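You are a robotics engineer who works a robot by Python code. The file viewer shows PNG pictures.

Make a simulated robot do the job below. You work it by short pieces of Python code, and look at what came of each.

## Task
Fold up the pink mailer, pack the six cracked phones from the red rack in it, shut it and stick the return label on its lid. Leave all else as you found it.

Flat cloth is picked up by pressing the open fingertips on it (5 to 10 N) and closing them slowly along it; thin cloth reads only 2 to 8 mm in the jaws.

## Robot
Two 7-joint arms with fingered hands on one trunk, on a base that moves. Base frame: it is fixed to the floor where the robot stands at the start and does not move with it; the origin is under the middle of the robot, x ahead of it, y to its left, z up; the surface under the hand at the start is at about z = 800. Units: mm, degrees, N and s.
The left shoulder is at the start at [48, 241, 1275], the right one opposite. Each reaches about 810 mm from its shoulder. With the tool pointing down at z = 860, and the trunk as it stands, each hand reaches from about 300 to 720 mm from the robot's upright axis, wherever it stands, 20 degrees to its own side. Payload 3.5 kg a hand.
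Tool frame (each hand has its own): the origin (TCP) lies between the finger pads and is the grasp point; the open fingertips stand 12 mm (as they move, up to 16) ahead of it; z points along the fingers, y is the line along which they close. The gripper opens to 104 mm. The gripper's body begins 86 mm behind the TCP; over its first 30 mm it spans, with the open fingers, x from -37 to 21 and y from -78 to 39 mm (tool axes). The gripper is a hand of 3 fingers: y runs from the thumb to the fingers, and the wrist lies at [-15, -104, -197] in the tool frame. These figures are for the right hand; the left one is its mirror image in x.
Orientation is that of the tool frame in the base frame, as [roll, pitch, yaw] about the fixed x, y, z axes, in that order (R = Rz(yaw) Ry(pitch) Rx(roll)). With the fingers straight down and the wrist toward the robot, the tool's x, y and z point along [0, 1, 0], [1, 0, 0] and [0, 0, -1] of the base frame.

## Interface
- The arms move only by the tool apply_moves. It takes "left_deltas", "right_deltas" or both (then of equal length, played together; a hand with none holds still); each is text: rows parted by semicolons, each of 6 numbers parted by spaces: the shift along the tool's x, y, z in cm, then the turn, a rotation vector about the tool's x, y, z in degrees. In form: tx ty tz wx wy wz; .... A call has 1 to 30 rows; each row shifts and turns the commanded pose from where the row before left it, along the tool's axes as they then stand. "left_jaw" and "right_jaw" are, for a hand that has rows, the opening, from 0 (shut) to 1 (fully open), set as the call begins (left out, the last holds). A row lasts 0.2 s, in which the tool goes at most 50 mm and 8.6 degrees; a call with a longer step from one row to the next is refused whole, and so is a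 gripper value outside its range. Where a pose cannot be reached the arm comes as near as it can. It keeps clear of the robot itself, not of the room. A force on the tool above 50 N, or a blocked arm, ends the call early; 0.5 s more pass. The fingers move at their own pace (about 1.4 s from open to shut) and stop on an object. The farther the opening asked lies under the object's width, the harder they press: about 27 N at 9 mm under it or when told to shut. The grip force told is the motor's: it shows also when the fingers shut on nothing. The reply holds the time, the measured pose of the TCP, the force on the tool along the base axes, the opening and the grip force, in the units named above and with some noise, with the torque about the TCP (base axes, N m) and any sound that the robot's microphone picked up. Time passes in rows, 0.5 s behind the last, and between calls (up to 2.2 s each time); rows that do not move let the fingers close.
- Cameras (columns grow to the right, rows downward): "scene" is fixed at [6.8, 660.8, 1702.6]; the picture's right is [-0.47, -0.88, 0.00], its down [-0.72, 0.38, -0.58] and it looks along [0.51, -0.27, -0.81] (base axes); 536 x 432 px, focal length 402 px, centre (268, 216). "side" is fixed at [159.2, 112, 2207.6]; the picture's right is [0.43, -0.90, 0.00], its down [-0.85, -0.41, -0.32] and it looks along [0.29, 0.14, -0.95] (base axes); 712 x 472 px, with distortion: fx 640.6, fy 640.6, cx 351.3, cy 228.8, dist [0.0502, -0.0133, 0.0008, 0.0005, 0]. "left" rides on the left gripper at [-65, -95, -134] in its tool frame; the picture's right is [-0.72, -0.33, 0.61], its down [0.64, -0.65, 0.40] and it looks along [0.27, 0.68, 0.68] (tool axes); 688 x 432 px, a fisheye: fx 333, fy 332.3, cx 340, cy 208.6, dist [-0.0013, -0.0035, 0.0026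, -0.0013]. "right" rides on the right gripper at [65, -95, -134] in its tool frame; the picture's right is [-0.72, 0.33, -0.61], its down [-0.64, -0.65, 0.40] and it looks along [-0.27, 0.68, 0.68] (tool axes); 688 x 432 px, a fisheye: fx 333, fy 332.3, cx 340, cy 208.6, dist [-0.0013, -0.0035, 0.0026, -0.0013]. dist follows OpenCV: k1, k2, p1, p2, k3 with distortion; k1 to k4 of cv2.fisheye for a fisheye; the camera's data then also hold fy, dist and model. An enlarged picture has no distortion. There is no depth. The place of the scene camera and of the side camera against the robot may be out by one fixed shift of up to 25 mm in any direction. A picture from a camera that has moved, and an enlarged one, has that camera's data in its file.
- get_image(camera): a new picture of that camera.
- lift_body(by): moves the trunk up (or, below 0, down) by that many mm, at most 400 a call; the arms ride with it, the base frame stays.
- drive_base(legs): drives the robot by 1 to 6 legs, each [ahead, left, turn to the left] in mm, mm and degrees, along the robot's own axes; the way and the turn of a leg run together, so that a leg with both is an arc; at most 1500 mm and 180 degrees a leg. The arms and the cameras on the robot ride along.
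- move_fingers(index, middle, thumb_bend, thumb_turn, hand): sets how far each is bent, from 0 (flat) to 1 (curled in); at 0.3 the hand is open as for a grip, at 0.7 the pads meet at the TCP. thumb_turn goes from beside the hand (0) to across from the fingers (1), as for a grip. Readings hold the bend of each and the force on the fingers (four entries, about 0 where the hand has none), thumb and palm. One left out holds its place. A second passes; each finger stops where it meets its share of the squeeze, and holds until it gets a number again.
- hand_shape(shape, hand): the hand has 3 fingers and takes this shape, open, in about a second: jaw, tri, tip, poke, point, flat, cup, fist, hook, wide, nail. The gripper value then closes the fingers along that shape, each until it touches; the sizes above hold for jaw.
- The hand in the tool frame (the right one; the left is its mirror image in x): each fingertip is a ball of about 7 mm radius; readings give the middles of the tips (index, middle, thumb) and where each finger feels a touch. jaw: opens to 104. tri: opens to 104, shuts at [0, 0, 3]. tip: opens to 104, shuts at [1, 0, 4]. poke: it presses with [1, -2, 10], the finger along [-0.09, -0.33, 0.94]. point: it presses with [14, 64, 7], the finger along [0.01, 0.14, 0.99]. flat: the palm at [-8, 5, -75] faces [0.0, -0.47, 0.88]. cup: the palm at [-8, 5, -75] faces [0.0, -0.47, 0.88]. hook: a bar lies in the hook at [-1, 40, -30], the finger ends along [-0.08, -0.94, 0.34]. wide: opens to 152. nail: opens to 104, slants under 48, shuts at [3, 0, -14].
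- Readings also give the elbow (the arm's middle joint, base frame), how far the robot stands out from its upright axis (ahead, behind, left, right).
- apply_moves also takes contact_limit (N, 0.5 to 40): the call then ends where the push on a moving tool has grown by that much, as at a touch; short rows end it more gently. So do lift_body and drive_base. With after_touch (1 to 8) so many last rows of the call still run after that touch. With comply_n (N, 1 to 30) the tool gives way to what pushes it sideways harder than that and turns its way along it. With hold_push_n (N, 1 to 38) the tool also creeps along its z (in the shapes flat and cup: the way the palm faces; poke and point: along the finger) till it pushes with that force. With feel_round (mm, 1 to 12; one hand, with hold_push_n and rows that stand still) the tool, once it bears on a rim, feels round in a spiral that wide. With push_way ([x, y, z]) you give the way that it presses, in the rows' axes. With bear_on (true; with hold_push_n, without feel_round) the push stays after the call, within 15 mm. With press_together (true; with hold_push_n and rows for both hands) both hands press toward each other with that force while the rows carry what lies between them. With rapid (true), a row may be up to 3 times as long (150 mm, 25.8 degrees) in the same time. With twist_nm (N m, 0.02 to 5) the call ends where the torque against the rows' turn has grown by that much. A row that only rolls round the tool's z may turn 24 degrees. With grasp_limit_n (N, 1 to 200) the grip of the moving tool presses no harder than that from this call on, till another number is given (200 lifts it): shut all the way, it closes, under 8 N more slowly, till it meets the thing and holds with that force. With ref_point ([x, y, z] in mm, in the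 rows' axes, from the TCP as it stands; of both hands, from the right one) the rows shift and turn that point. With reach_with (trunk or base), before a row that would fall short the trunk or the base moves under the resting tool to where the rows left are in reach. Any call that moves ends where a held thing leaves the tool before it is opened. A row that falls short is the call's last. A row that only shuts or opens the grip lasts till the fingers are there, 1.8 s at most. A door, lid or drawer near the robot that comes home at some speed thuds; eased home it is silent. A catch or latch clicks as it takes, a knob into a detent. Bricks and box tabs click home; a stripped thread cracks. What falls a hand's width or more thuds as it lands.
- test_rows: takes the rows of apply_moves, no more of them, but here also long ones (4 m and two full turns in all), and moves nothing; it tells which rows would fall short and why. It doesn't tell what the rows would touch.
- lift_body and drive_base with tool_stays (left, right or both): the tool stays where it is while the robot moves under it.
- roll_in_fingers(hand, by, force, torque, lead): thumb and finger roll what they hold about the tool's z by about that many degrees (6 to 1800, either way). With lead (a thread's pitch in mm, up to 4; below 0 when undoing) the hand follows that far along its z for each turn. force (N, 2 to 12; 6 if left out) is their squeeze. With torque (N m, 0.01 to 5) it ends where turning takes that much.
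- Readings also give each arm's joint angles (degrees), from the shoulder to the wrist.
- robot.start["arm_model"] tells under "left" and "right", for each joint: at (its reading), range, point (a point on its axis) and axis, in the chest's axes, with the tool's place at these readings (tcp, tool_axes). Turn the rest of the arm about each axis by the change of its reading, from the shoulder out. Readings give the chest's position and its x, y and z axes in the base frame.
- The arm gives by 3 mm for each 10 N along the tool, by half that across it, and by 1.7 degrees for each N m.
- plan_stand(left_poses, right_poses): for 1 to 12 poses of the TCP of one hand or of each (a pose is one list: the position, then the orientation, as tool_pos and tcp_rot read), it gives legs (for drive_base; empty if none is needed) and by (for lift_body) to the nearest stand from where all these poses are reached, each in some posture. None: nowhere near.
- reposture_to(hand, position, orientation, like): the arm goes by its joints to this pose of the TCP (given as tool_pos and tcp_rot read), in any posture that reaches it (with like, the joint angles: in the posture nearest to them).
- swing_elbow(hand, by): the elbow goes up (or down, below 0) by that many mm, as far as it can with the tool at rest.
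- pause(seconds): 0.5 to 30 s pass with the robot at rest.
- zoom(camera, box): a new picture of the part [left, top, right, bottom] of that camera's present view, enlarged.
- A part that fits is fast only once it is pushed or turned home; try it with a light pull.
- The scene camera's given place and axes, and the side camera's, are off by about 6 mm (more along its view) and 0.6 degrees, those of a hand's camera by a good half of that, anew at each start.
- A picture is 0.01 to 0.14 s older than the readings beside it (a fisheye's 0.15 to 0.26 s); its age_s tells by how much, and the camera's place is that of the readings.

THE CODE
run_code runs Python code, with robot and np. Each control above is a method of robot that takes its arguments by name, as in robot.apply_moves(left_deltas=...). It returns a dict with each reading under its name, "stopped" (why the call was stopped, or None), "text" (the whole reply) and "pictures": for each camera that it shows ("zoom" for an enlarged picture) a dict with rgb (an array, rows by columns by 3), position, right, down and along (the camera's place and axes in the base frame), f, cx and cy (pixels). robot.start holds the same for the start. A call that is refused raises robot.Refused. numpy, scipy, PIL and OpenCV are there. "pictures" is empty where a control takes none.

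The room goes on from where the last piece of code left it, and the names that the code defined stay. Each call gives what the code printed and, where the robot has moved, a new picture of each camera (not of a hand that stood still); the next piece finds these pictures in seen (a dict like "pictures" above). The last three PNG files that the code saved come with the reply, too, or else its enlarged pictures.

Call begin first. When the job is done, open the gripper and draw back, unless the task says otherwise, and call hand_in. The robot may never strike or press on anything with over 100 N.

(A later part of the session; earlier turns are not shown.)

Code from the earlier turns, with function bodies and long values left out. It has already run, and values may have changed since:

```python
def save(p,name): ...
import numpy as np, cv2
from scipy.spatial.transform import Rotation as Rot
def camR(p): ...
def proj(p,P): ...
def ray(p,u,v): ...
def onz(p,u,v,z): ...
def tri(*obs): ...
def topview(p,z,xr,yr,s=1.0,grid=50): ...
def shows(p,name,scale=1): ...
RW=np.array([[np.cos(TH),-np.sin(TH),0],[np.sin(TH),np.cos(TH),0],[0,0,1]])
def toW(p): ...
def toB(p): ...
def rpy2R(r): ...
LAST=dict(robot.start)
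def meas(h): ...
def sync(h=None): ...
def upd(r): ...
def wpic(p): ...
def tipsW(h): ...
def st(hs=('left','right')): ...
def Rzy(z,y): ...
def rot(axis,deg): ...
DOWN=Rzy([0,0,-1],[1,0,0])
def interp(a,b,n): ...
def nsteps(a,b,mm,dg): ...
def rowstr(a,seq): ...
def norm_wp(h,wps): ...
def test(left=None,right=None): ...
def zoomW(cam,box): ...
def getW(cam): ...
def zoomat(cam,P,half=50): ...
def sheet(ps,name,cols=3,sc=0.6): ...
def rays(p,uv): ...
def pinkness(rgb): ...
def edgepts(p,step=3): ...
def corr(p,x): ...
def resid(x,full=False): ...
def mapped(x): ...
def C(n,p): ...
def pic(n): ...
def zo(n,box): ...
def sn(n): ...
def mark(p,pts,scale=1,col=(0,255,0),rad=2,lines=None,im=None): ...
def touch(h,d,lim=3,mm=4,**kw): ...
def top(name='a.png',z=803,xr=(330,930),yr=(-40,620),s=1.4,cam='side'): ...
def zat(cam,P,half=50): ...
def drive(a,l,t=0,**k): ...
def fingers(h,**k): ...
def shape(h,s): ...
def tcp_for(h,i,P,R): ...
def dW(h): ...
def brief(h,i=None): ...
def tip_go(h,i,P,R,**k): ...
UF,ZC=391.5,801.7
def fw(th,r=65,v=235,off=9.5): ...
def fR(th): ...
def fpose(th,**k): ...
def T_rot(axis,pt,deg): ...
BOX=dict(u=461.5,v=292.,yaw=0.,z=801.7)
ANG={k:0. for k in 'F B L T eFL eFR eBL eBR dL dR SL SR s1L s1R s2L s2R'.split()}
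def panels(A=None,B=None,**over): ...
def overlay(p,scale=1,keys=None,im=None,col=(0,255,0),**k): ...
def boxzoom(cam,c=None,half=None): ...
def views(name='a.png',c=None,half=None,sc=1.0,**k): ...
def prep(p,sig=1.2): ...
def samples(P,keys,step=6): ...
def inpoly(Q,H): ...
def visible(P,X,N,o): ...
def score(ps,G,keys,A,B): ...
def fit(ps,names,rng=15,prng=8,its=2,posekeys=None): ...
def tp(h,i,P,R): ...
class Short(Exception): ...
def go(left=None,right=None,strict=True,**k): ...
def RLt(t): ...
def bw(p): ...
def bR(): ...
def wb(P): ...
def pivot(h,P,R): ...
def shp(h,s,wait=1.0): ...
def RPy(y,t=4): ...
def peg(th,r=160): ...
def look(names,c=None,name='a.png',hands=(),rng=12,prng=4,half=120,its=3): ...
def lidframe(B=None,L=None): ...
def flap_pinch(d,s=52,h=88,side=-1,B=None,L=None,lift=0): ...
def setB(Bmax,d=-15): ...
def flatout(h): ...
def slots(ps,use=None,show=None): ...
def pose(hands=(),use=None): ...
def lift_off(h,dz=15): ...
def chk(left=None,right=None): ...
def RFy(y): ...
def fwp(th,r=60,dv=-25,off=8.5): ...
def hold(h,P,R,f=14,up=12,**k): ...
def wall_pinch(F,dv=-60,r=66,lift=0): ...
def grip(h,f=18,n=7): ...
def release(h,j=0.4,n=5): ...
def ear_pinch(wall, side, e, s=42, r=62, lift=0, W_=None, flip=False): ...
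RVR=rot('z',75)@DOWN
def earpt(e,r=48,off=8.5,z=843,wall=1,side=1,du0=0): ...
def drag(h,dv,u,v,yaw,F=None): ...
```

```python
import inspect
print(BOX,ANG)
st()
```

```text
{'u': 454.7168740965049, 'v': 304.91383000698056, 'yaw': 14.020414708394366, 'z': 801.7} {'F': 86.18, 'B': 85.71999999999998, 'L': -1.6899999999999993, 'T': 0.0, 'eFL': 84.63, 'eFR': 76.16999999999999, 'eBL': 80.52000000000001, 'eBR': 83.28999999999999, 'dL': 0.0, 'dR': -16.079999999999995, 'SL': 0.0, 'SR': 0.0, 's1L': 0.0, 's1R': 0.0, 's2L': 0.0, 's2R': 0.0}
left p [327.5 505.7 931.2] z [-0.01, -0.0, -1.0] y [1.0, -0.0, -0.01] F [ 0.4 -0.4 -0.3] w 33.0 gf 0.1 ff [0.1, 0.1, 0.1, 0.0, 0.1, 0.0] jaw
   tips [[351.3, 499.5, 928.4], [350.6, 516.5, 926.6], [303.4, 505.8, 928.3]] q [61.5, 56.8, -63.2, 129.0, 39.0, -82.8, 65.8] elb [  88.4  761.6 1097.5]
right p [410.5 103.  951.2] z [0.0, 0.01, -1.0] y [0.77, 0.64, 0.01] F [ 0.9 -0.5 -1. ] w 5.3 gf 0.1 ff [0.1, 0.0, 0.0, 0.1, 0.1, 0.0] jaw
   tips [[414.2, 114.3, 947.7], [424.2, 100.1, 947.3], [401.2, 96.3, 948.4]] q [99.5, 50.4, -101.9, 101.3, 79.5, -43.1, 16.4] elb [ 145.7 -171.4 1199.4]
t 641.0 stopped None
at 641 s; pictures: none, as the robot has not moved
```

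```python
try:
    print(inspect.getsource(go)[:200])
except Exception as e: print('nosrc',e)
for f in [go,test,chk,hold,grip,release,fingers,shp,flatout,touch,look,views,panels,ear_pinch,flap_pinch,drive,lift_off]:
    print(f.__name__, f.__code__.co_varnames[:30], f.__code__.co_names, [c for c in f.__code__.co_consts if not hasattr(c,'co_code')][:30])
views('a.png')
p=pic('side'); shows(p,'b.png',1.5)
p=pic('scene'); shows(p,'c.png',1.8)
```

```text
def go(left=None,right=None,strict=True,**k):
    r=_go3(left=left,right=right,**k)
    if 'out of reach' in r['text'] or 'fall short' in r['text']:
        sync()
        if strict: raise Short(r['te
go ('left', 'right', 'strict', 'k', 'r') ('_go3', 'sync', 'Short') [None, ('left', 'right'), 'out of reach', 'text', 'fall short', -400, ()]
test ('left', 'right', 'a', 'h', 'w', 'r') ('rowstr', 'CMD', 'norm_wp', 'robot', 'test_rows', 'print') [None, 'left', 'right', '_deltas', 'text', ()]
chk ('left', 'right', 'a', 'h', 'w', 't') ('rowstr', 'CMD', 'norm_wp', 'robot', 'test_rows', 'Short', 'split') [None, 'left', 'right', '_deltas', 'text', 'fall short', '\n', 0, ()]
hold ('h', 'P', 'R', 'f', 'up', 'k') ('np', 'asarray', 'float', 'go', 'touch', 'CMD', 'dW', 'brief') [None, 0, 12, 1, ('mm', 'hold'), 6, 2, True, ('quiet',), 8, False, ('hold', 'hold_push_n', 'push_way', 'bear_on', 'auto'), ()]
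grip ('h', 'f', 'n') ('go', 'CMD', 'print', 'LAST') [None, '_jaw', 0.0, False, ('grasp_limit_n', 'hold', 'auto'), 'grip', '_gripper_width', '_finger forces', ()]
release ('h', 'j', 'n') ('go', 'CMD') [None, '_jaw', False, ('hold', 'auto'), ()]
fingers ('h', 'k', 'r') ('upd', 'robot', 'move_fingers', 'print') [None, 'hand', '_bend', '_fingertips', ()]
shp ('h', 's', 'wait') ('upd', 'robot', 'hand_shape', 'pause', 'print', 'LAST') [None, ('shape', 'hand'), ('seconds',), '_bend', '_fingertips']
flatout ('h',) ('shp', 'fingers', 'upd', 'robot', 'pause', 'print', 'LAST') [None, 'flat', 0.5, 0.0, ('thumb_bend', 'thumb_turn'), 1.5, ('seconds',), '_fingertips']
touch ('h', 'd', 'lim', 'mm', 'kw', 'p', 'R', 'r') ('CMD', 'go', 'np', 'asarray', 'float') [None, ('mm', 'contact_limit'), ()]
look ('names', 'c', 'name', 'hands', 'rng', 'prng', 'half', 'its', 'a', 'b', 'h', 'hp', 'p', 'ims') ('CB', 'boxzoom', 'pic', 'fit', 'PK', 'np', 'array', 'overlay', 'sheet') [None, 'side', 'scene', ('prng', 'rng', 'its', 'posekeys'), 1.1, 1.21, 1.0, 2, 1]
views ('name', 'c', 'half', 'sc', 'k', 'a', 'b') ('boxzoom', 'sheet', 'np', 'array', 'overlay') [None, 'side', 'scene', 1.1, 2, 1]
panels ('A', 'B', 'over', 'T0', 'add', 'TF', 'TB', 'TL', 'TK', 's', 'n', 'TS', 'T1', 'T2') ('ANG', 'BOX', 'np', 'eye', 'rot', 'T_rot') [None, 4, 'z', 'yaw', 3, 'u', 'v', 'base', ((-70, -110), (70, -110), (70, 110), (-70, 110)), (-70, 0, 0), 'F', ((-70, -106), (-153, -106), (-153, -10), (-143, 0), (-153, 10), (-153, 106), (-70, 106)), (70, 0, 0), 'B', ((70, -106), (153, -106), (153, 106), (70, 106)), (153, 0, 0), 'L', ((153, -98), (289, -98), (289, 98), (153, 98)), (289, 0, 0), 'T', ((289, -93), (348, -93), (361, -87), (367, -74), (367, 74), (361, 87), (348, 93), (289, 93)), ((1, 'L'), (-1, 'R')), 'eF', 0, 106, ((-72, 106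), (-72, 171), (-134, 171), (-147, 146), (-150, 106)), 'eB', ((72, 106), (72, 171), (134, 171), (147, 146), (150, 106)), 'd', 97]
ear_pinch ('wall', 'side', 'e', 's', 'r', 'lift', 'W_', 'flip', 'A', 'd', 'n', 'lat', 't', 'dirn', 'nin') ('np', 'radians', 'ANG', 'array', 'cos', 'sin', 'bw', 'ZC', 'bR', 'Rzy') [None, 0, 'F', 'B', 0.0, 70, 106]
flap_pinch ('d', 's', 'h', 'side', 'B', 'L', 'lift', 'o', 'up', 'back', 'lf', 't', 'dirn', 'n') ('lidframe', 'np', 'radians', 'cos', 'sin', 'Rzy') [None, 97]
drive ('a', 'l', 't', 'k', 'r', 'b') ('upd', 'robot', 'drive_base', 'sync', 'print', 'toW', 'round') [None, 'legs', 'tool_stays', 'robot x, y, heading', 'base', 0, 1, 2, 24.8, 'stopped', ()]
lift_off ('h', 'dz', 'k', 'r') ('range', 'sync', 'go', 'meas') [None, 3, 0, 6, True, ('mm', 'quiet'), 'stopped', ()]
at 641 s; pictures: a.png, b.png, c.png
```

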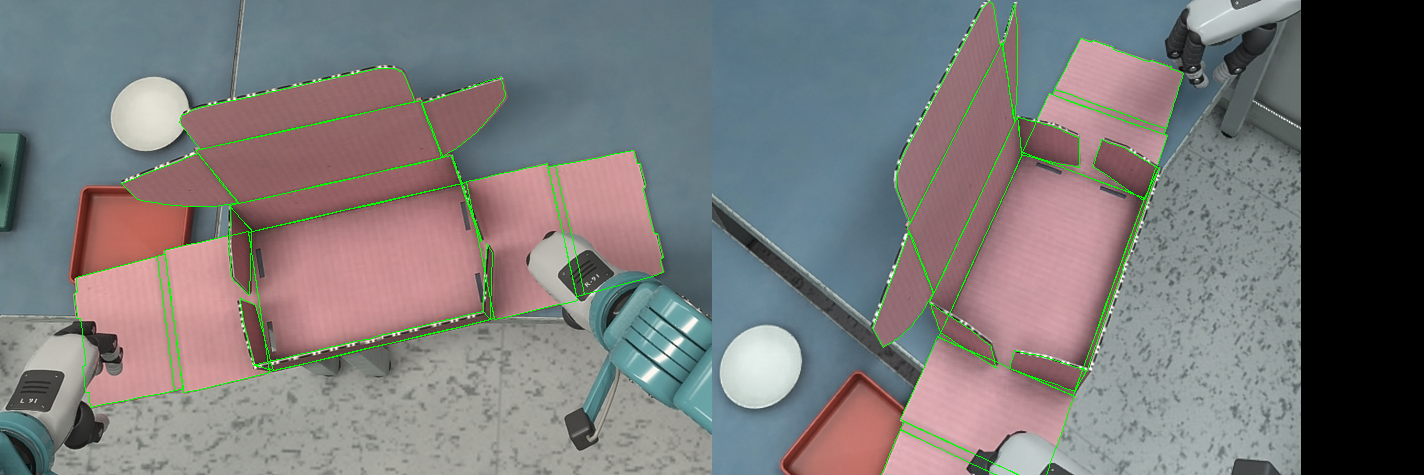

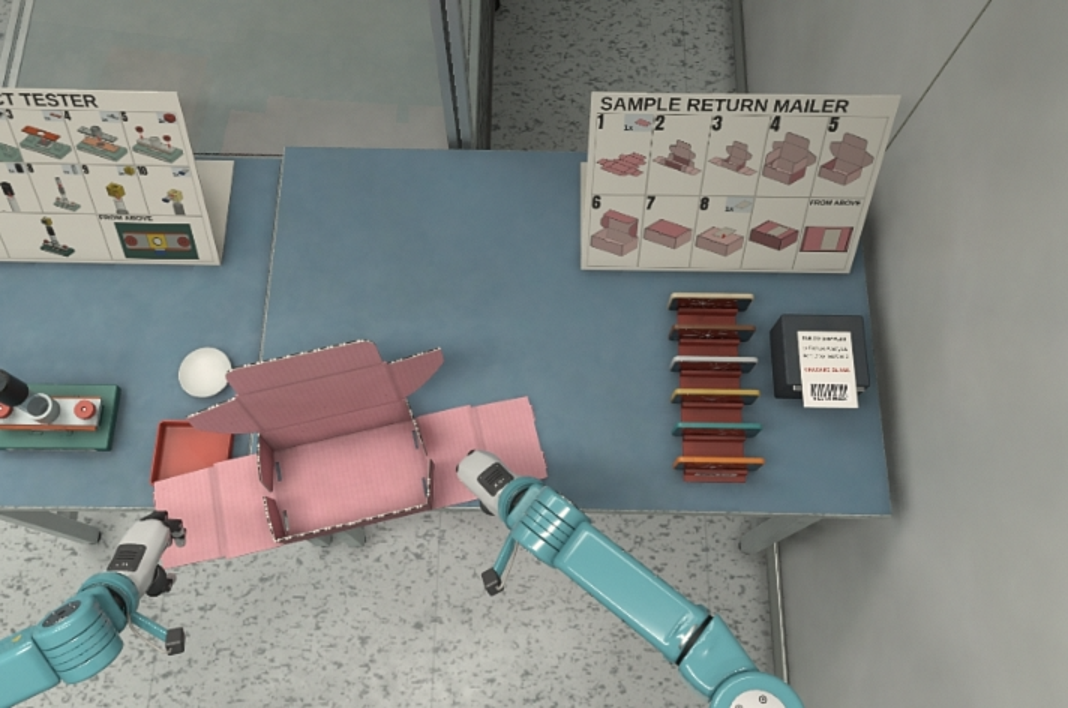

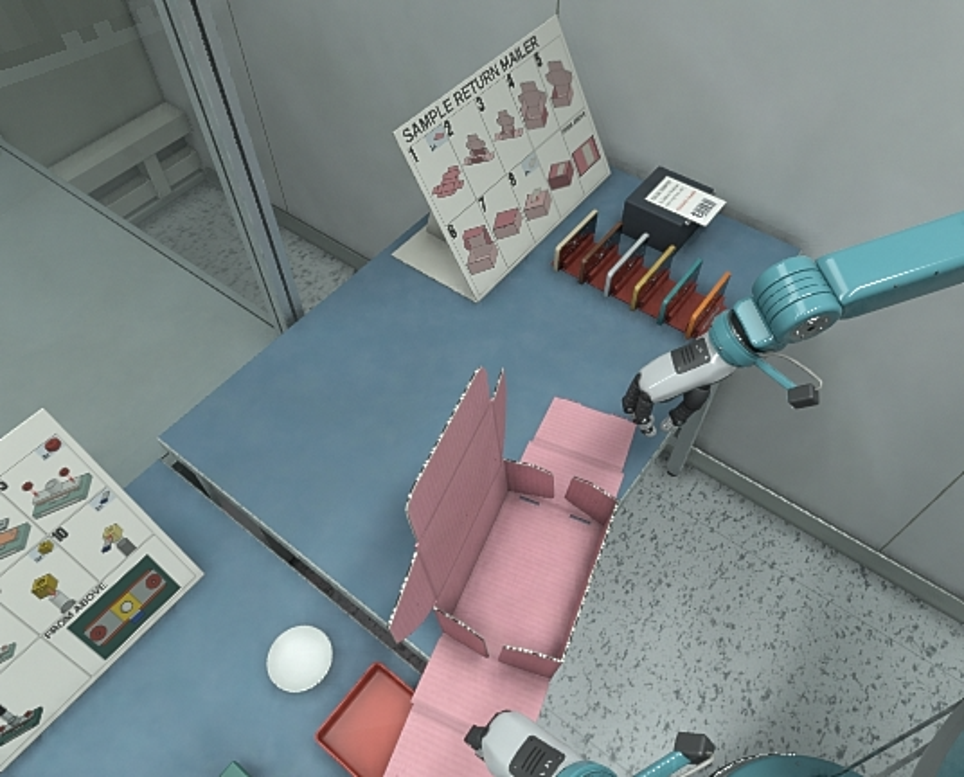

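```python
def side_pt(side,S,s1,s2,du,lev):
    a0,a1,a2=np.radians([S,S+s1,S+s1+s2])
    y=110+83*np.cos(a0)+8*np.cos(a1)+lev*np.cos(a2); z=ZC+83*np.sin(a0)+8*np.sin(a1)+lev*np.sin(a2)
    return np.array([du,side*y,z]), np.array([0,-side*np.sin(a2),np.cos(a2)])
def side_pinch(side,S,th,du=-52,lev=55,flip=False):
    p,n=side_pt(side,S,th/2,th/2,du,lev)
    return bw(p), bR()@Rzy([1,0,0],n if flip else -n)
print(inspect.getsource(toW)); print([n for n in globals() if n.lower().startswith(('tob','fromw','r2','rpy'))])
print(LAST['text'])
path=[side_pinch(1,0,0,du=-110),side_pinch(1,0,0)]+[side_pinch(1,0,t) for t in range(20,170,20)]+[side_pinch(1,0,168)]
for p,R in path: print(p, p+R@np.array([15,-104,-197]))
test(left=path)
test(right=[(bw([10,-40,950]),bR()@RVR),(bw([10,-40,815]),None)])
```

```text
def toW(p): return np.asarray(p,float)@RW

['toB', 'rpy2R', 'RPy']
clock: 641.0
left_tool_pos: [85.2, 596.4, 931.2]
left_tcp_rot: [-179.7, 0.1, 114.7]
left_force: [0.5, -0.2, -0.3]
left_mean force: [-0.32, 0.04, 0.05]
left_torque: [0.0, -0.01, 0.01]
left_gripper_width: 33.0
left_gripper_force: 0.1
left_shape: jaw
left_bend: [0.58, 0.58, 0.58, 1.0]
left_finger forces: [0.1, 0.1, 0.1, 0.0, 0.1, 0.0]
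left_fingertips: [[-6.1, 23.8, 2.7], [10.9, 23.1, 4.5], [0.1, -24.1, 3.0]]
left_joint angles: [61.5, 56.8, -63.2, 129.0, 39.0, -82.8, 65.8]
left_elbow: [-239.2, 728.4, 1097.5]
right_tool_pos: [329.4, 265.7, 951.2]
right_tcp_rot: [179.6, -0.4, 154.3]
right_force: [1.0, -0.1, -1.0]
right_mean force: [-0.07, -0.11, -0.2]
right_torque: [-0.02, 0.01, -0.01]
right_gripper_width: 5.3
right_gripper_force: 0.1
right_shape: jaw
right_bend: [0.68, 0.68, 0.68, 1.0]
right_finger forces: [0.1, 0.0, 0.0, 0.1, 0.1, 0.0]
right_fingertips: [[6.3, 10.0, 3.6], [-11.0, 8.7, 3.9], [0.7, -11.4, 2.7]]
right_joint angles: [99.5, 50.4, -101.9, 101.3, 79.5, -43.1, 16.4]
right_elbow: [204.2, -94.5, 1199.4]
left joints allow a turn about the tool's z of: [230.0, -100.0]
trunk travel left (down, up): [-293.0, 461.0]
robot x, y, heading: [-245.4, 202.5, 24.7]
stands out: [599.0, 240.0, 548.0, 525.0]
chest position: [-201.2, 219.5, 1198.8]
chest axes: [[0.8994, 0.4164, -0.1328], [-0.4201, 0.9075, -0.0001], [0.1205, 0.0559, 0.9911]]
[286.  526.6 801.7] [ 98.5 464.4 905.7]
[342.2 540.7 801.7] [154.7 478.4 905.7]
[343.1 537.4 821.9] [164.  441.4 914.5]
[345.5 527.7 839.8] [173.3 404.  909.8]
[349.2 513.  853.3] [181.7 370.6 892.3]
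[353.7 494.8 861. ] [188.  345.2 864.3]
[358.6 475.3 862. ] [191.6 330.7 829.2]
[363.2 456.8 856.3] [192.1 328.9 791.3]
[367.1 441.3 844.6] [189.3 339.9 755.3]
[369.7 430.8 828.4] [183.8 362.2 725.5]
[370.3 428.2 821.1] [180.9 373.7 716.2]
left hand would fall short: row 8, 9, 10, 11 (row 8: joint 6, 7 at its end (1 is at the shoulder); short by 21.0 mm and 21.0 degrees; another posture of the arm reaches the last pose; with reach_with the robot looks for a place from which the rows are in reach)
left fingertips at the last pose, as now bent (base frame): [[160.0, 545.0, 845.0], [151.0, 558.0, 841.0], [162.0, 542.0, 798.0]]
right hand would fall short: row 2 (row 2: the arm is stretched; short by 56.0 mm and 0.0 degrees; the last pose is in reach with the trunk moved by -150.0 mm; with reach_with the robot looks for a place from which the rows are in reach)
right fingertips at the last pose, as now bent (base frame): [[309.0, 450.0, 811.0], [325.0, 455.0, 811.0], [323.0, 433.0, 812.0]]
at 641 s; pictures: scene, side
```

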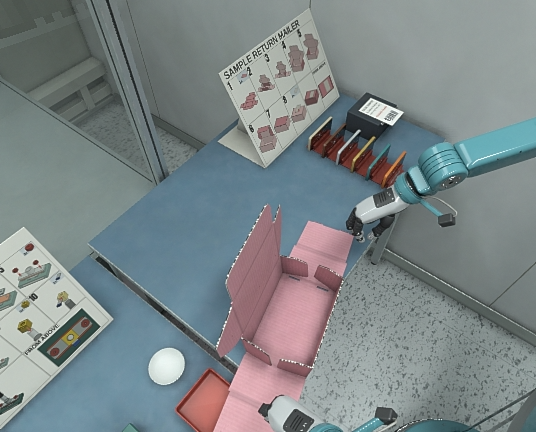

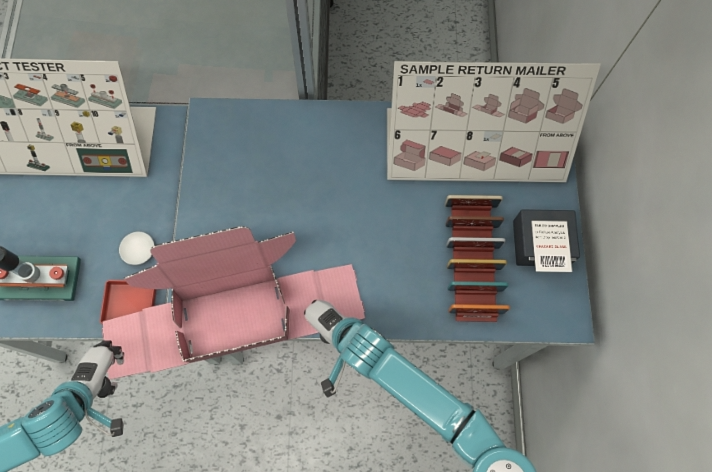

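```python
import json
AM=robot.start['arm_model']
print(json.dumps(AM,default=lambda x: np.asarray(x).tolist())[:3500])
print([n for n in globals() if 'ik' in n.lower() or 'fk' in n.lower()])
```

```text
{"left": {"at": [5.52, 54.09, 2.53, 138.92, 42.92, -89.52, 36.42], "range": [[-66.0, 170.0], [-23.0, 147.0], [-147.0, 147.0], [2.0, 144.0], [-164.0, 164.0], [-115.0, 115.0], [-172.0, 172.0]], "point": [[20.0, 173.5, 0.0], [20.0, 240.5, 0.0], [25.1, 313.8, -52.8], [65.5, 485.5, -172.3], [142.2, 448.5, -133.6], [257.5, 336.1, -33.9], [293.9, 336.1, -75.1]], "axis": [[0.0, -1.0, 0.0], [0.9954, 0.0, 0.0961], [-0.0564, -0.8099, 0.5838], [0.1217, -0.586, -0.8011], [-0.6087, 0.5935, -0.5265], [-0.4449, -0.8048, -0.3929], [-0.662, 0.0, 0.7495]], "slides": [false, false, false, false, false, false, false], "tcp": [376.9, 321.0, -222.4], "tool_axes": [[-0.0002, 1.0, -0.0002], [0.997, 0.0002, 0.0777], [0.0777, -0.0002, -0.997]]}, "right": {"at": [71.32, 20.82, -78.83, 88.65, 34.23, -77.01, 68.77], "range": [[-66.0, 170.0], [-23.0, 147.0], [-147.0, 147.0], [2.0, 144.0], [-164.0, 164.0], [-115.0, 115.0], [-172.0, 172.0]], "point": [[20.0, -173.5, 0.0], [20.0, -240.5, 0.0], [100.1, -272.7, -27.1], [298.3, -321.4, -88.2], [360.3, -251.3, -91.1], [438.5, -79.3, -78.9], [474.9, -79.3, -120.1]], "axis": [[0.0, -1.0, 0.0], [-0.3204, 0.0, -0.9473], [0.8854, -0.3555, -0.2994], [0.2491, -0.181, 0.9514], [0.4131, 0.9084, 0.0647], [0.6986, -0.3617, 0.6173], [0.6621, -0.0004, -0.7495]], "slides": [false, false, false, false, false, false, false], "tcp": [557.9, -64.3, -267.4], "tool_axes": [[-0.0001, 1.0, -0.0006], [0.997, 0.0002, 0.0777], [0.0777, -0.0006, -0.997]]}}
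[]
at 641 s; pictures: none, as the robot has not moved
```

```python
from scipy.optimize import least_squares
def _rod(a,t):
    K=np.array([[0,-a[2],a[1]],[a[2],0,-a[0]],[-a[1],a[0],0]]); return np.eye(3)+np.sin(t)*K+(1-np.cos(t))*K@K
MD={h:dict(at=np.array(AM[h]['at']),rg=np.array(AM[h]['range']),pt=np.array(AM[h]['point']),ax=np.array(AM[h]['axis'])/np.linalg.norm(AM[h]['axis'],axis=1)[:,None],tcp=np.array(AM[h]['tcp']),R=np.array(AM[h]['tool_axes']).T) for h in ('left','right')}
def fkc(h,q):
    M=MD[h]; R=np.eye(3); t=np.zeros(3); pts=[];axs=[]
    for i in range(7):
        pts.append(R@M['pt'][i]+t); axs.append(R@M['ax'][i])
        r=_rod(M['ax'][i],np.radians(q[i]-M['at'][i])); t=t+R@(M['pt'][i]-r@M['pt'][i]); R=R@r
    return R@M['tcp']+t,R@M['R'],np.array(pts),np.array(axs)
def chest(da=0,dl=0,dz=0,dt=0):
    c=toW(LAST['chest position']); Rc=RW.T@np.array(LAST['chest axes']).T
    b=LAST['robot x, y, heading']; bp=toW([b[0],b[1],0]); Rh=rot('z',b[2]-24.8)
    c=c+Rh@np.array([-0.24*dz,0,dz]); Rc=Rc@rot('y',-0.04*dz)
    Rt=rot('z',dt); c=bp+Rt@(c-bp)+Rh@np.array([da,dl,0.]); return c,Rt@Rc
def fkw(h,q,ch=None):
    c,Rc=ch or chest(); p,R,pts,ax=fkc(h,q); return c+Rc@p,Rc@R,c+pts@Rc.T
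for h in ('left','right'):
    p,R,pts=fkw(h,LAST[h+'_joint angles']); print(h,p-meas(h)[0],np.degrees(Rot.from_matrix(R.T@meas(h)[1]).magnitude()),pts[3],pts[5])
def ik(h,P,R,q0,ch,its=60):
    c,Rc=ch; Pc=Rc.T@(P-c); Rt=Rc.T@R; M=MD[h]; q=np.array(q0,float); lo,hi=M['rg'].T; mid=(lo+hi)/2; hw=(hi-lo)/2
    for it in range(its):
        p,Rr,pts,ax=fkc(h,q); e=np.r_[Pc-p,200*Rot.from_matrix(Rt@Rr.T).as_rotvec()]
        J=np.r_[np.cross(ax,p-pts).T,200*ax.T]
        Ji=J.T@np.linalg.inv(J@J.T+25*np.eye(6)); x=(q-mid)/hw; g=-0.3*x**5
        dq=Ji@e+(np.eye(7)-Ji@J)@g; m=np.abs(dq).max()
        if m>0.3: dq*=0.3/m
        q=np.clip(q+np.degrees(dq),lo,hi)
        if m<2e-3: break
    p,Rr,pts,ax=fkc(h,q); e=np.r_[Pc-p,200*Rot.from_matrix(Rt@Rr.T).as_rotvec()]
    return q,np.linalg.norm(e),np.minimum(q-lo,hi-q).min()
def ikpath(h,path,ch,q0=None,pr=False):
    q=np.array(q0 if q0 is not None else LAST[h+'_joint angles'],float); E=0; Mg=99; qs=[]
    for P,R in path:
        q,e,m=ik(h,P,R,q,ch); E=max(E,e); Mg=min(Mg,m); qs.append(q)
        if pr: print(q.round(0),round(e,1),round(m,0),'elb',fkw(h,q,ch)[2][3].round(0))
    return E,Mg,qs
E,Mg,qs=ikpath('left',path,chest(),pr=True)
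hp=[(bw([10,-40,950]),bR()@RVR),(bw([10,-40,815]),bR()@RVR)]
for dz in (0,-100,-200):
  for da in (0,60):
    print(dz,da,[ (dl,)+tuple(np.round(ikpath('left',path,chest(da,dl,dz))[:2],0))+tuple(np.round(ikpath('right',hp,chest(da,dl,dz))[:2],0)) for dl in (-100,0,100,200)])
```

```text
Traceback (most recent call last):
  File "code91", line 19, in <module>
    p,R,pts=fkw(h,LAST[h+'_joint angles']); print(h,p-meas(h)[0],np.degrees(Rot.from_matrix(R.T@meas(h)[1]).magnitude()),pts[3],pts[5])
            ~~~^^^^^^^^^^^^^^^^^^^^^^^^^^^
  File "code91", line 17, in fkw
    c,Rc=ch or chest(); p,R,pts,ax=fkc(h,q); return c+Rc@p,Rc@R,c+pts@Rc.T
               ~~~~~^^
  File "code91", line 14, in chest
    c=c+Rh@np.array([-0.24*dz,0,dz]); Rc=Rc@rot('y',-0.04*dz)
                                            ~~~^^^^^^^^^^^^^^
  File "code8", line 34, in rot
    a={'u':[1,0,0],'v':[0,1,0],'z':[0,0,1]}[axis] if isinstance(axis,str) else axis
      ~~~~~~~~~~~~~~~~~~~~~~~~~~~~~~~~~~~~~^^^^^^
KeyError: 'y'
at 641 s; pictures: none, as the robot has not moved
```

```python
def chest(da=0,dl=0,dz=0,dt=0):
    c=toW(LAST['chest position']); Rc=RW.T@np.array(LAST['chest axes']).T
    b=LAST['robot x, y, heading']; bp=toW([b[0],b[1],0]); Rh=rot('z',b[2]-24.8)
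    c=c+Rh@np.array([-0.24*dz,0,dz]); Rc=Rc@rot('v',-0.04*dz)
    Rt=rot('z',dt); c=bp+Rt@(c-bp)+Rh@np.array([da,dl,0.]); return c,Rt@Rc
for h in ('left','right'):
    p,R,pts=fkw(h,LAST[h+'_joint angles']); print(h,p-meas(h)[0],np.degrees(Rot.from_matrix(R.T@meas(h)[1]).magnitude()),pts[3],pts[5])
def ik(h,P,R,q0,ch,its=60):
    c,Rc=ch; Pc=Rc.T@(P-c); Rt=Rc.T@R; M=MD[h]; q=np.array(q0,float); lo,hi=M['rg'].T; mid=(lo+hi)/2; hw=(hi-lo)/2
    for it in range(its):
        p,Rr,pts,ax=fkc(h,q); e=np.r_[Pc-p,200*Rot.from_matrix(Rt@Rr.T).as_rotvec()]
        J=np.r_[np.cross(ax,p-pts).T,200*ax.T]
        Ji=J.T@np.linalg.inv(J@J.T+25*np.eye(6)); x=(q-mid)/hw; g=-0.3*x**5
        dq=Ji@e+(np.eye(7)-Ji@J)@g; m=np.abs(dq).max()
        if m>0.3: dq*=0.3/m
        q=np.clip(q+np.degrees(dq),lo,hi)
        if m<2e-3: break
    p,Rr,pts,ax=fkc(h,q); e=np.r_[Pc-p,200*Rot.from_matrix(Rt@Rr.T).as_rotvec()]
    return q,np.linalg.norm(e),np.minimum(q-lo,hi-q).min()
def ikpath(h,path,ch,q0=None,pr=False):
    q=np.array(q0 if q0 is not None else LAST[h+'_joint angles'],float); E=0; Mg=99; qs=[]
    for P,R in path:
        q,e,m=ik(h,P,R,q,ch); E=max(E,e); Mg=min(Mg,m); qs.append(q)
        if pr: print(q.round(0),round(e,1),round(m,0),'elb',fkw(h,q,ch)[2][3].round(0))
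    return E,Mg,qs
E,Mg,qs=ikpath('left',path,chest(),pr=True)
hp=[(bw([10,-40,950]),bR()@RVR),(bw([10,-40,815]),bR()@RVR)]
for dz in (0,-100,-200):
  for da in (0,60):
    print(dz,da,[ [dl]+np.round(ikpath('left',path,chest(da,dl,dz))[:2],0).tolist()+np.round(ikpath('right',hp,chest(da,dl,dz))[:2],0).tolist() for dl in (-100,0,100,200)])
```

```text
left [-0.6 -1.2 -0.9] 0.10067967817565507 [  87.2  762.6 1096.5] [ 223.5  520.2 1128. ]
right [-1.2 -0.1 -1.7] 0.10945127032345311 [ 143.5 -171.2 1197.3] [ 338.4   23.1 1146. ]
[ 21.  44. -70. 120. -27. -80. -87.] 0.0 24.0 elb [ -8. 715. 969.]
[ 26.  43. -65. 113. -20. -74. -91.] 0.0 31.0 elb [ 14. 711. 973.]
[  25.   36.  -63.  111.  -24.  -89. -112.] 0.0 26.0 elb [ 21. 679. 952.]
[  21.   25.  -56.  106.  -37.  -97. -135.] 0.0 18.0 elb [ 12. 632. 925.]
[  19.   16.  -52.   98.  -54. -100. -155.] 0.0 15.0 elb [  3. 585. 909.]
[  15.    6.  -46.   88.  -74.  -95. -170.] 0.1 2.0 elb [-12. 538. 899.]
[   7.  -11.  -25.   77. -108.  -79. -172.] 18.7 0.0 elb [-48. 457. 902.]
[   8.  -16.  -17.   65. -129.  -78. -172.] 28.5 0.0 elb [-39. 435. 908.]
[  11.  -15.  -14.   54. -143.  -82. -172.] 50.0 0.0 elb [-24. 438. 910.]
[  14.  -13.  -13.   46. -154.  -84. -172.] 82.2 0.0 elb [-13. 450. 908.]
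[  14.  -12.  -12.   44. -158.  -83. -172.] 97.1 0.0 elb [-12. 457. 907.]
0 0 [[-100, 66.0, 0.0, 58.0, 0.0], [0, 97.0, 0.0, 21.0, 1.0], [100, 104.0, 0.0, 6.0, 16.0], [200, 190.0, 0.0, 11.0, 17.0]]
0 60 [[-100, 59.0, 0.0, 0.0, 14.0], [0, 92.0, 0.0, 0.0, 33.0], [100, 127.0, 0.0, 0.0, 40.0], [200, 179.0, 0.0, 0.0, 35.0]]
-100 0 [[-100, 109.0, 0.0, 1.0, 6.0], [0, 116.0, 0.0, 0.0, 31.0], [100, 141.0, 0.0, 0.0, 31.0], [200, 157.0, 0.0, 0.0, 25.0]]
-100 60 [[-100, 91.0, 0.0, 0.0, 26.0], [0, 116.0, 0.0, 0.0, 39.0], [100, 230.0, 0.0, 0.0, 36.0], [200, 196.0, 0.0, 0.0, 30.0]]
-200 0 [[-100, 235.0, 0.0, 0.0, 12.0], [0, 200.0, 0.0, 0.0, 28.0], [100, 194.0, 0.0, 0.0, 24.0], [200, 222.0, 0.0, 0.0, 19.0]]
-200 60 [[-100, 393.0, 0.0, 0.0, 26.0], [0, 145.0, 0.0, 0.0, 33.0], [100, 273.0, 0.0, 0.0, 29.0], [200, 297.0, 0.0, 0.0, 23.0]]
at 641 s; pictures: none, as the robot has not moved
```

```python
rng=np.random.default_rng(0)
def best(h,path,ch,n=10):
    out=[]
    M=MD[h]
    for k in range(n):
        q0=np.array([30,45,-40,90,0,0,0.])+rng.uniform(-1,1,7)*[30,25,40,20,140,90,150]
        q,e,m=ik(h,*path[0],q0,ch)
        if e>1: continue
        E,Mg,qs=ikpath(h,path,ch,q); out.append((round(E,0),-round(Mg,0),qs[0].round(0).tolist(),qs[-1].round(0).tolist()))
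    out.sort(); return out
for flip in (False,True):
    path=[side_pinch(1,0,0,du=-95,flip=flip),side_pinch(1,0,0,flip=flip)]+[side_pinch(1,0,t,flip=flip) for t in (30,60,90,120,145,168)]
    for da,dl,dz in ((0,0,-100),(60,0,0),(60,0,-100),(60,-100,-60),(30,80,-80)):
        o=best('left',path,chest(da,dl,dz)); print(flip,da,dl,dz,o[:1])
```

```text
False 0 0 -100 [(np.float64(0.0), np.float64(-4.0), [-8.0, 14.0, -22.0, 140.0, 152.0, 75.0, 38.0], [11.0, 7.0, -40.0, 85.0, 53.0, 75.0, -50.0])]
False 60 0 0 [(np.float64(0.0), np.float64(-17.0), [-17.0, 26.0, -32.0, 125.0, 140.0, 62.0, 66.0], [7.0, -1.0, -36.0, 56.0, 43.0, 89.0, -31.0])]
False 60 0 -100 []
False 60 -100 -60 [(np.float64(0.0), np.float64(-3.0), [-7.0, 68.0, -42.0, 139.0, 153.0, 71.0, 95.0], [-4.0, 14.0, -27.0, 88.0, 46.0, 74.0, -33.0])]
False 30 80 -80 [(np.float64(0.0), np.float64(-11.0), [-11.0, 6.0, -37.0, 133.0, 134.0, 74.0, 44.0], [12.0, -3.0, -48.0, 72.0, 49.0, 84.0, -52.0])]
True 0 0 -100 [(np.float64(0.0), np.float64(-7.0), [-10.0, 15.0, -20.0, 97.0, 37.0, 65.0, -38.0], [32.0, 24.0, -56.0, 127.0, -17.0, -92.0, -104.0])]
True 60 0 0 [(np.float64(0.0), np.float64(-19.0), [-10.0, 7.0, -17.0, 68.0, 26.0, 83.0, -23.0], [12.0, 23.0, -55.0, 116.0, -32.0, -75.0, -98.0])]
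True 60 0 -100 [(np.float64(18.0), np.float64(-0.0), [-2.0, 38.0, -53.0, 102.0, -120.0, -91.0, 122.0], [14.0, 18.0, -49.0, 136.0, -31.0, -91.0, -115.0])]
True 60 -100 -60 [(np.float64(0.0), np.float64(-5.0), [-20.0, 13.0, -1.0, 89.0, 25.0, 70.0, -13.0], [13.0, 46.0, -48.0, 135.0, -18.0, -77.0, -96.0])]
True 30 80 -80 [(np.float64(0.0), np.float64(-11.0), [-9.0, 10.0, -32.0, 90.0, 35.0, 74.0, -46.0], [22.0, 6.0, -56.0, 118.0, -34.0, -90.0, -110.0])]
at 641 s; pictures: none, as the robot has not moved
```

```python
go(left=([250,520,960],DOWN),right=([350,103,960],None))
drive(60,0)
P0,R0=side_pinch(1,0,165,du=-105,flip=True,lev=62)
rev=[(P0+[0,40,60],R0)]+[side_pinch(1,0,t,du=-105,flip=True,lev=62) for t in (120,90)]
rev=[(p+[0,0,30],R) for p,R in rev]
print(meas('left')[0]); 
print(ikpath('left',rev,chest(),pr=True)[:2])
test(left=rev)
```

```text
>> left hand out of reach, approached as far as the arm can: row 3 (row 3: joint 4 at its end (1 is at the shoulder); short by 16.0 mm and 0.0 degrees) | 
dev left [14.8 -1.2 -7.6]
Traceback (most recent call last):
  File "code94", line 1, in <module>
    go(left=([250,520,960],DOWN),right=([350,103,960],None))
    ~~^^^^^^^^^^^^^^^^^^^^^^^^^^^^^^^^^^^^^^^^^^^^^^^^^^^^^^
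  File "code47", line 8, in go
    if strict: raise Short(r['text'][-400:])
               ^^^^^^^^^^^^^^^^^^^^^^^^^^^^^
Short: 132.4, 1198.3]
left joints allow a turn about the tool's z of: [240.0, -90.0]
right joints allow a turn about the tool's z of: [150.0, -180.0]
trunk travel left (down, up): [-293.0, 461.0]
robot x, y, heading: [-245.3, 202.5, 24.7]
stands out: [539.0, 240.0, 571.0, 549.0]
chest position: [-200.7, 219.5, 1198.8]
chest axes: [[0.8994, 0.4163, -0.1333], [-0.4201, 0.9075, 0.0], [0.121, 0.056, 0.9911]]
at 642 s; pictures: scene, right, left, side
```

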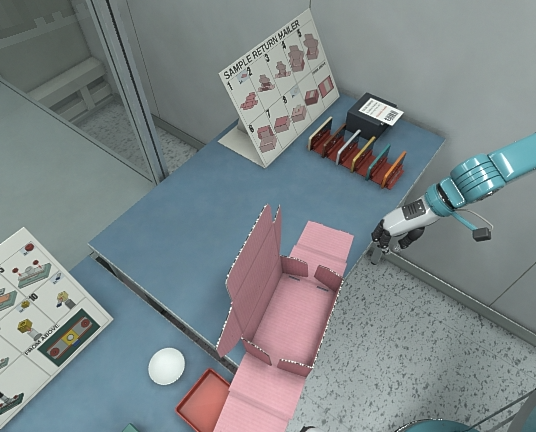

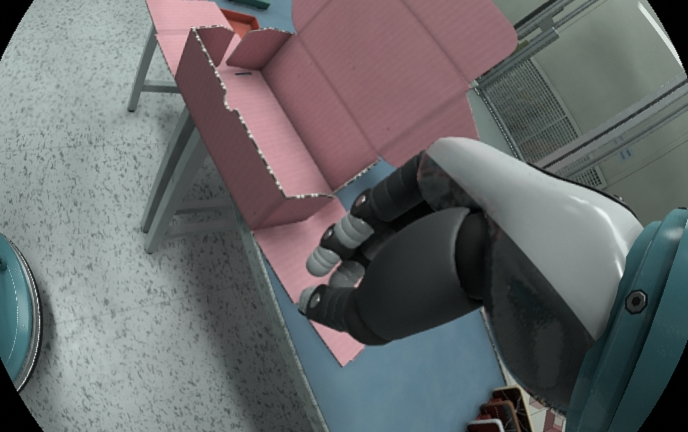

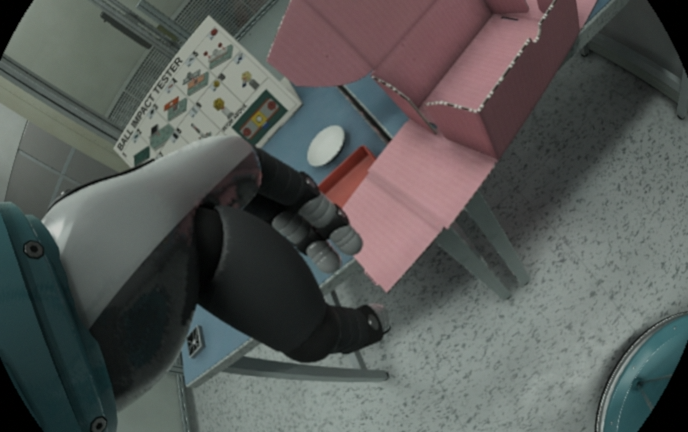

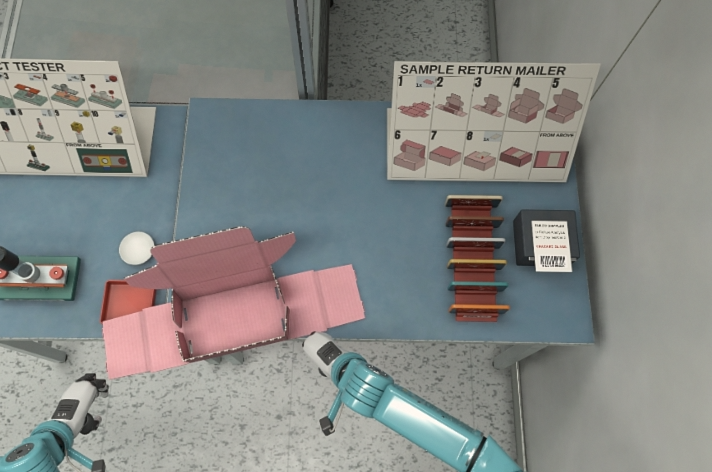

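```python
drive(60,0)
P0,R0=side_pinch(1,0,165,du=-105,flip=True,lev=62)
rev=[(P0+[0,40,60],R0)]+[side_pinch(1,0,t,du=-105,flip=True,lev=62) for t in (120,90)]
rev=[(p+[0,0,30],R) for p,R in rev]
print(meas('left')[0]); 
print(ikpath('left',rev,chest(),pr=True)[:2])
test(left=rev)
```

```text
base [-81.  283.1] 0.0 None
[325.5 517.4 953.5]
[ 17.  33. -62. 141. -28. -94. -97.] 0.1 3.0 elb [ 46. 669. 936.]
[ -3.  44. -51. 137. -45. -48. -47.] 0.0 7.0 elb [-34. 718. 965.]
[ -8.  54. -49. 130. -87. -40.  20.] 0.0 14.0 elb [ -46.  755. 1003.]
(np.float64(0.06022140079723554), np.float64(3.037397073475347))
every row is in reach
left fingertips at the last pose, as now bent (base frame): [[94.0, 540.0, 893.0], [95.0, 541.0, 910.0], [65.0, 577.0, 899.0]]
at 643 s; pictures: scene, right, left, side
```

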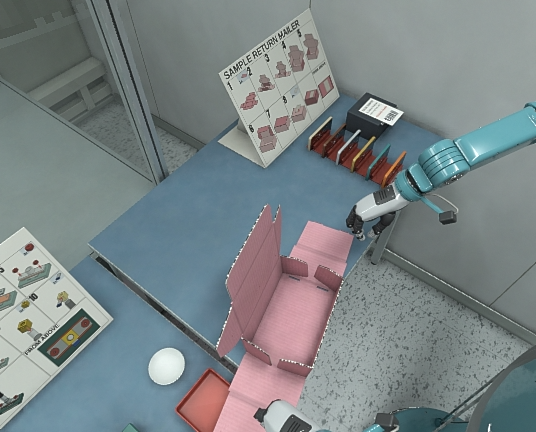

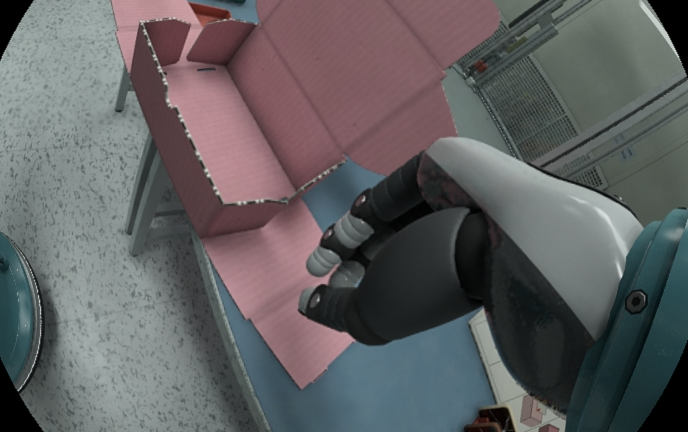

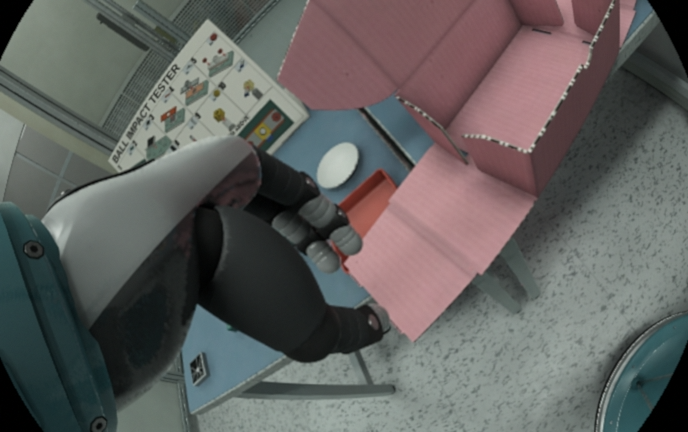

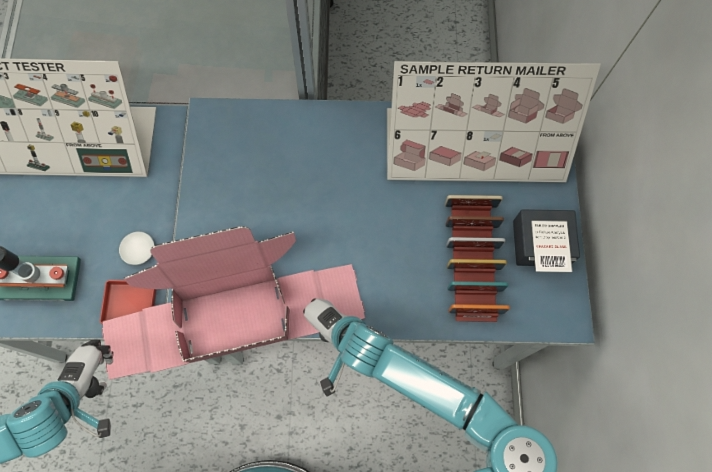

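```python
LEV=62; DU=-56
sp=lambda S,t,du=DU: side_pinch(1,S,t,du=du,flip=True,lev=LEV)
rev=[(P0+[0,40,60],R0)]+[sp(0,t,-100) for t in (120,90,60,30,0)]
fwd=[sp(0,t) for t in (0,30,60,90,120,145,160,120)]+[sp(40,100),sp(75,75)]
print(ikpath('left',rev+fwd,chest(),pr=True)[:2])
test(left=rev+fwd)
```

```text
[ 14.  34. -62. 136. -30. -88. -94.] 0.0 8.0 elb [ 32. 672. 935.]
[ -3.  42. -50. 130. -50. -44. -42.] 0.0 14.0 elb [-38. 712. 960.]
[ -4.  53. -54. 123. -92. -43.  27.] 0.0 21.0 elb [-33. 750. 996.]
[   6.   53.  -69.  107. -112.  -68.   72.] 0.0 37.0 elb [ -5. 751. 995.]
[   5.   42.  -67.   88. -119.  -88.  106.] 0.0 27.0 elb [-10. 708. 955.]
[   3.   26.  -58.   69. -119. -101.  140.] 0.0 14.0 elb [-18. 635. 915.]
[   9.   25.  -57.   64. -116.  -98.  142.] 0.0 17.0 elb [ 10. 632. 914.]
[  10.   41.  -65.   85. -117.  -85.  110.] 0.0 30.0 elb [ 10. 705. 954.]
[  12.   53.  -69.  104. -109.  -65.   76.] 0.0 40.0 elb [ 16. 749. 995.]
[ 11.  55. -64. 119. -85. -45.  30.] 0.0 25.0 elb [  14.  759. 1006.]
[ 14.  48. -62. 126. -45. -48. -34.] 0.0 18.0 elb [ 28. 732. 979.]
[ 14.  35. -59. 124. -30. -64. -72.] 0.0 20.0 elb [ 34. 679. 940.]
[ 14.  27. -58. 119. -30. -73. -89.] 0.0 25.0 elb [ 36. 641. 921.]
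[ -2.  39. -42. 126. -39. -38. -50.] 0.0 18.0 elb [-29. 700. 951.]
[ 15.  32. -55. 132. -25. -69. -78.] 0.0 12.0 elb [ 42. 664. 933.]
[ 20.  16. -56. 127. -26. -82. -94.] 0.0 17.0 elb [ 66. 585. 910.]
(np.float64(0.041523043303834925), np.float64(7.908432985296088))
every row is in reach
left fingertips at the last pose, as now bent (base frame): [[200.0, 488.0, 897.0], [210.0, 477.0, 905.0], [188.0, 502.0, 940.0]]
at 643 s; pictures: scene, side
```

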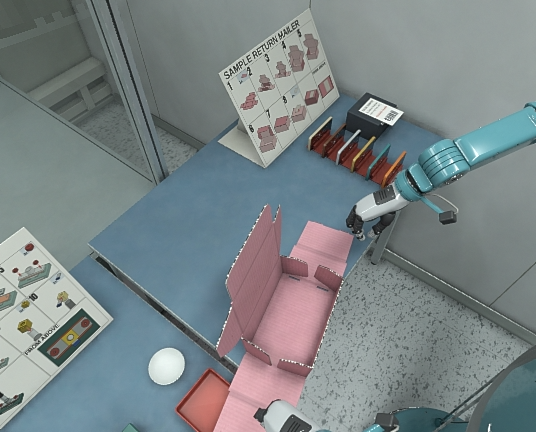

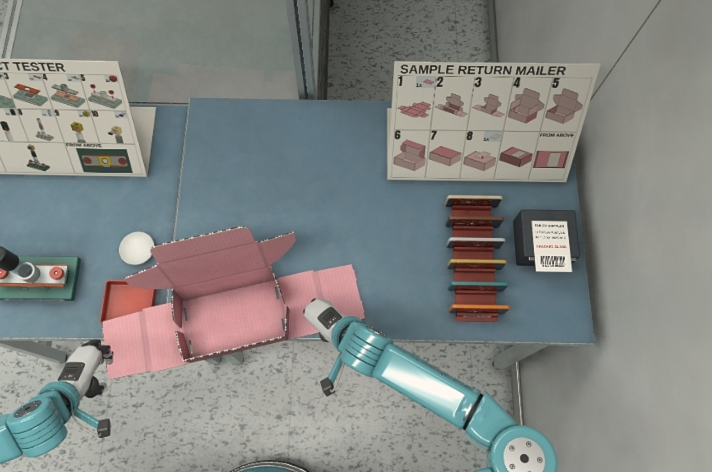

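```python
go(left=rev[:3],left_jaw=0.03,hold=4)
brief('left'); print(LAST['left_joint angles'])
p=zat('side',meas('left')[0]+meas('left')[1]@np.array([0,0,-60]),70)
P,R=meas('left')
import cv2
im=np.ascontiguousarray(p['rgb']).copy()
for y in range(-80,81,20):
    a=[proj(p,P+R@np.array([0,y,z])) for z in (-140,20)]
    cv2.line(im,tuple(np.int32(np.ravel(a[0])[:2])),tuple(np.int32(np.ravel(a[1])[:2])),(255,255,0) if y else (255,0,0),1)
for z in range(-140,21,20):
    a=[proj(p,P+R@np.array([0,y,z])) for y in (-80,80)]
    cv2.line(im,tuple(np.int32(np.ravel(a[0])[:2])),tuple(np.int32(np.ravel(a[1])[:2])),(255,255,0) if z else (255,0,0),1)
from PIL import Image
Image.fromarray(im).resize((im.shape[1]*3//2,im.shape[0]*3//2)).save('a.png')
```

```text
left tcp [308.5 474.2 868.7] F [-0.2 -0.9  0.1] ff [0.0, 0.1, 0.0, 0.0, 0.0, 0.1] 
[52.5, 54.0, -122.0, 122.8, -77.2, -77.8, 30.3]
at 652 s; pictures: scene, left, side, a.png
```

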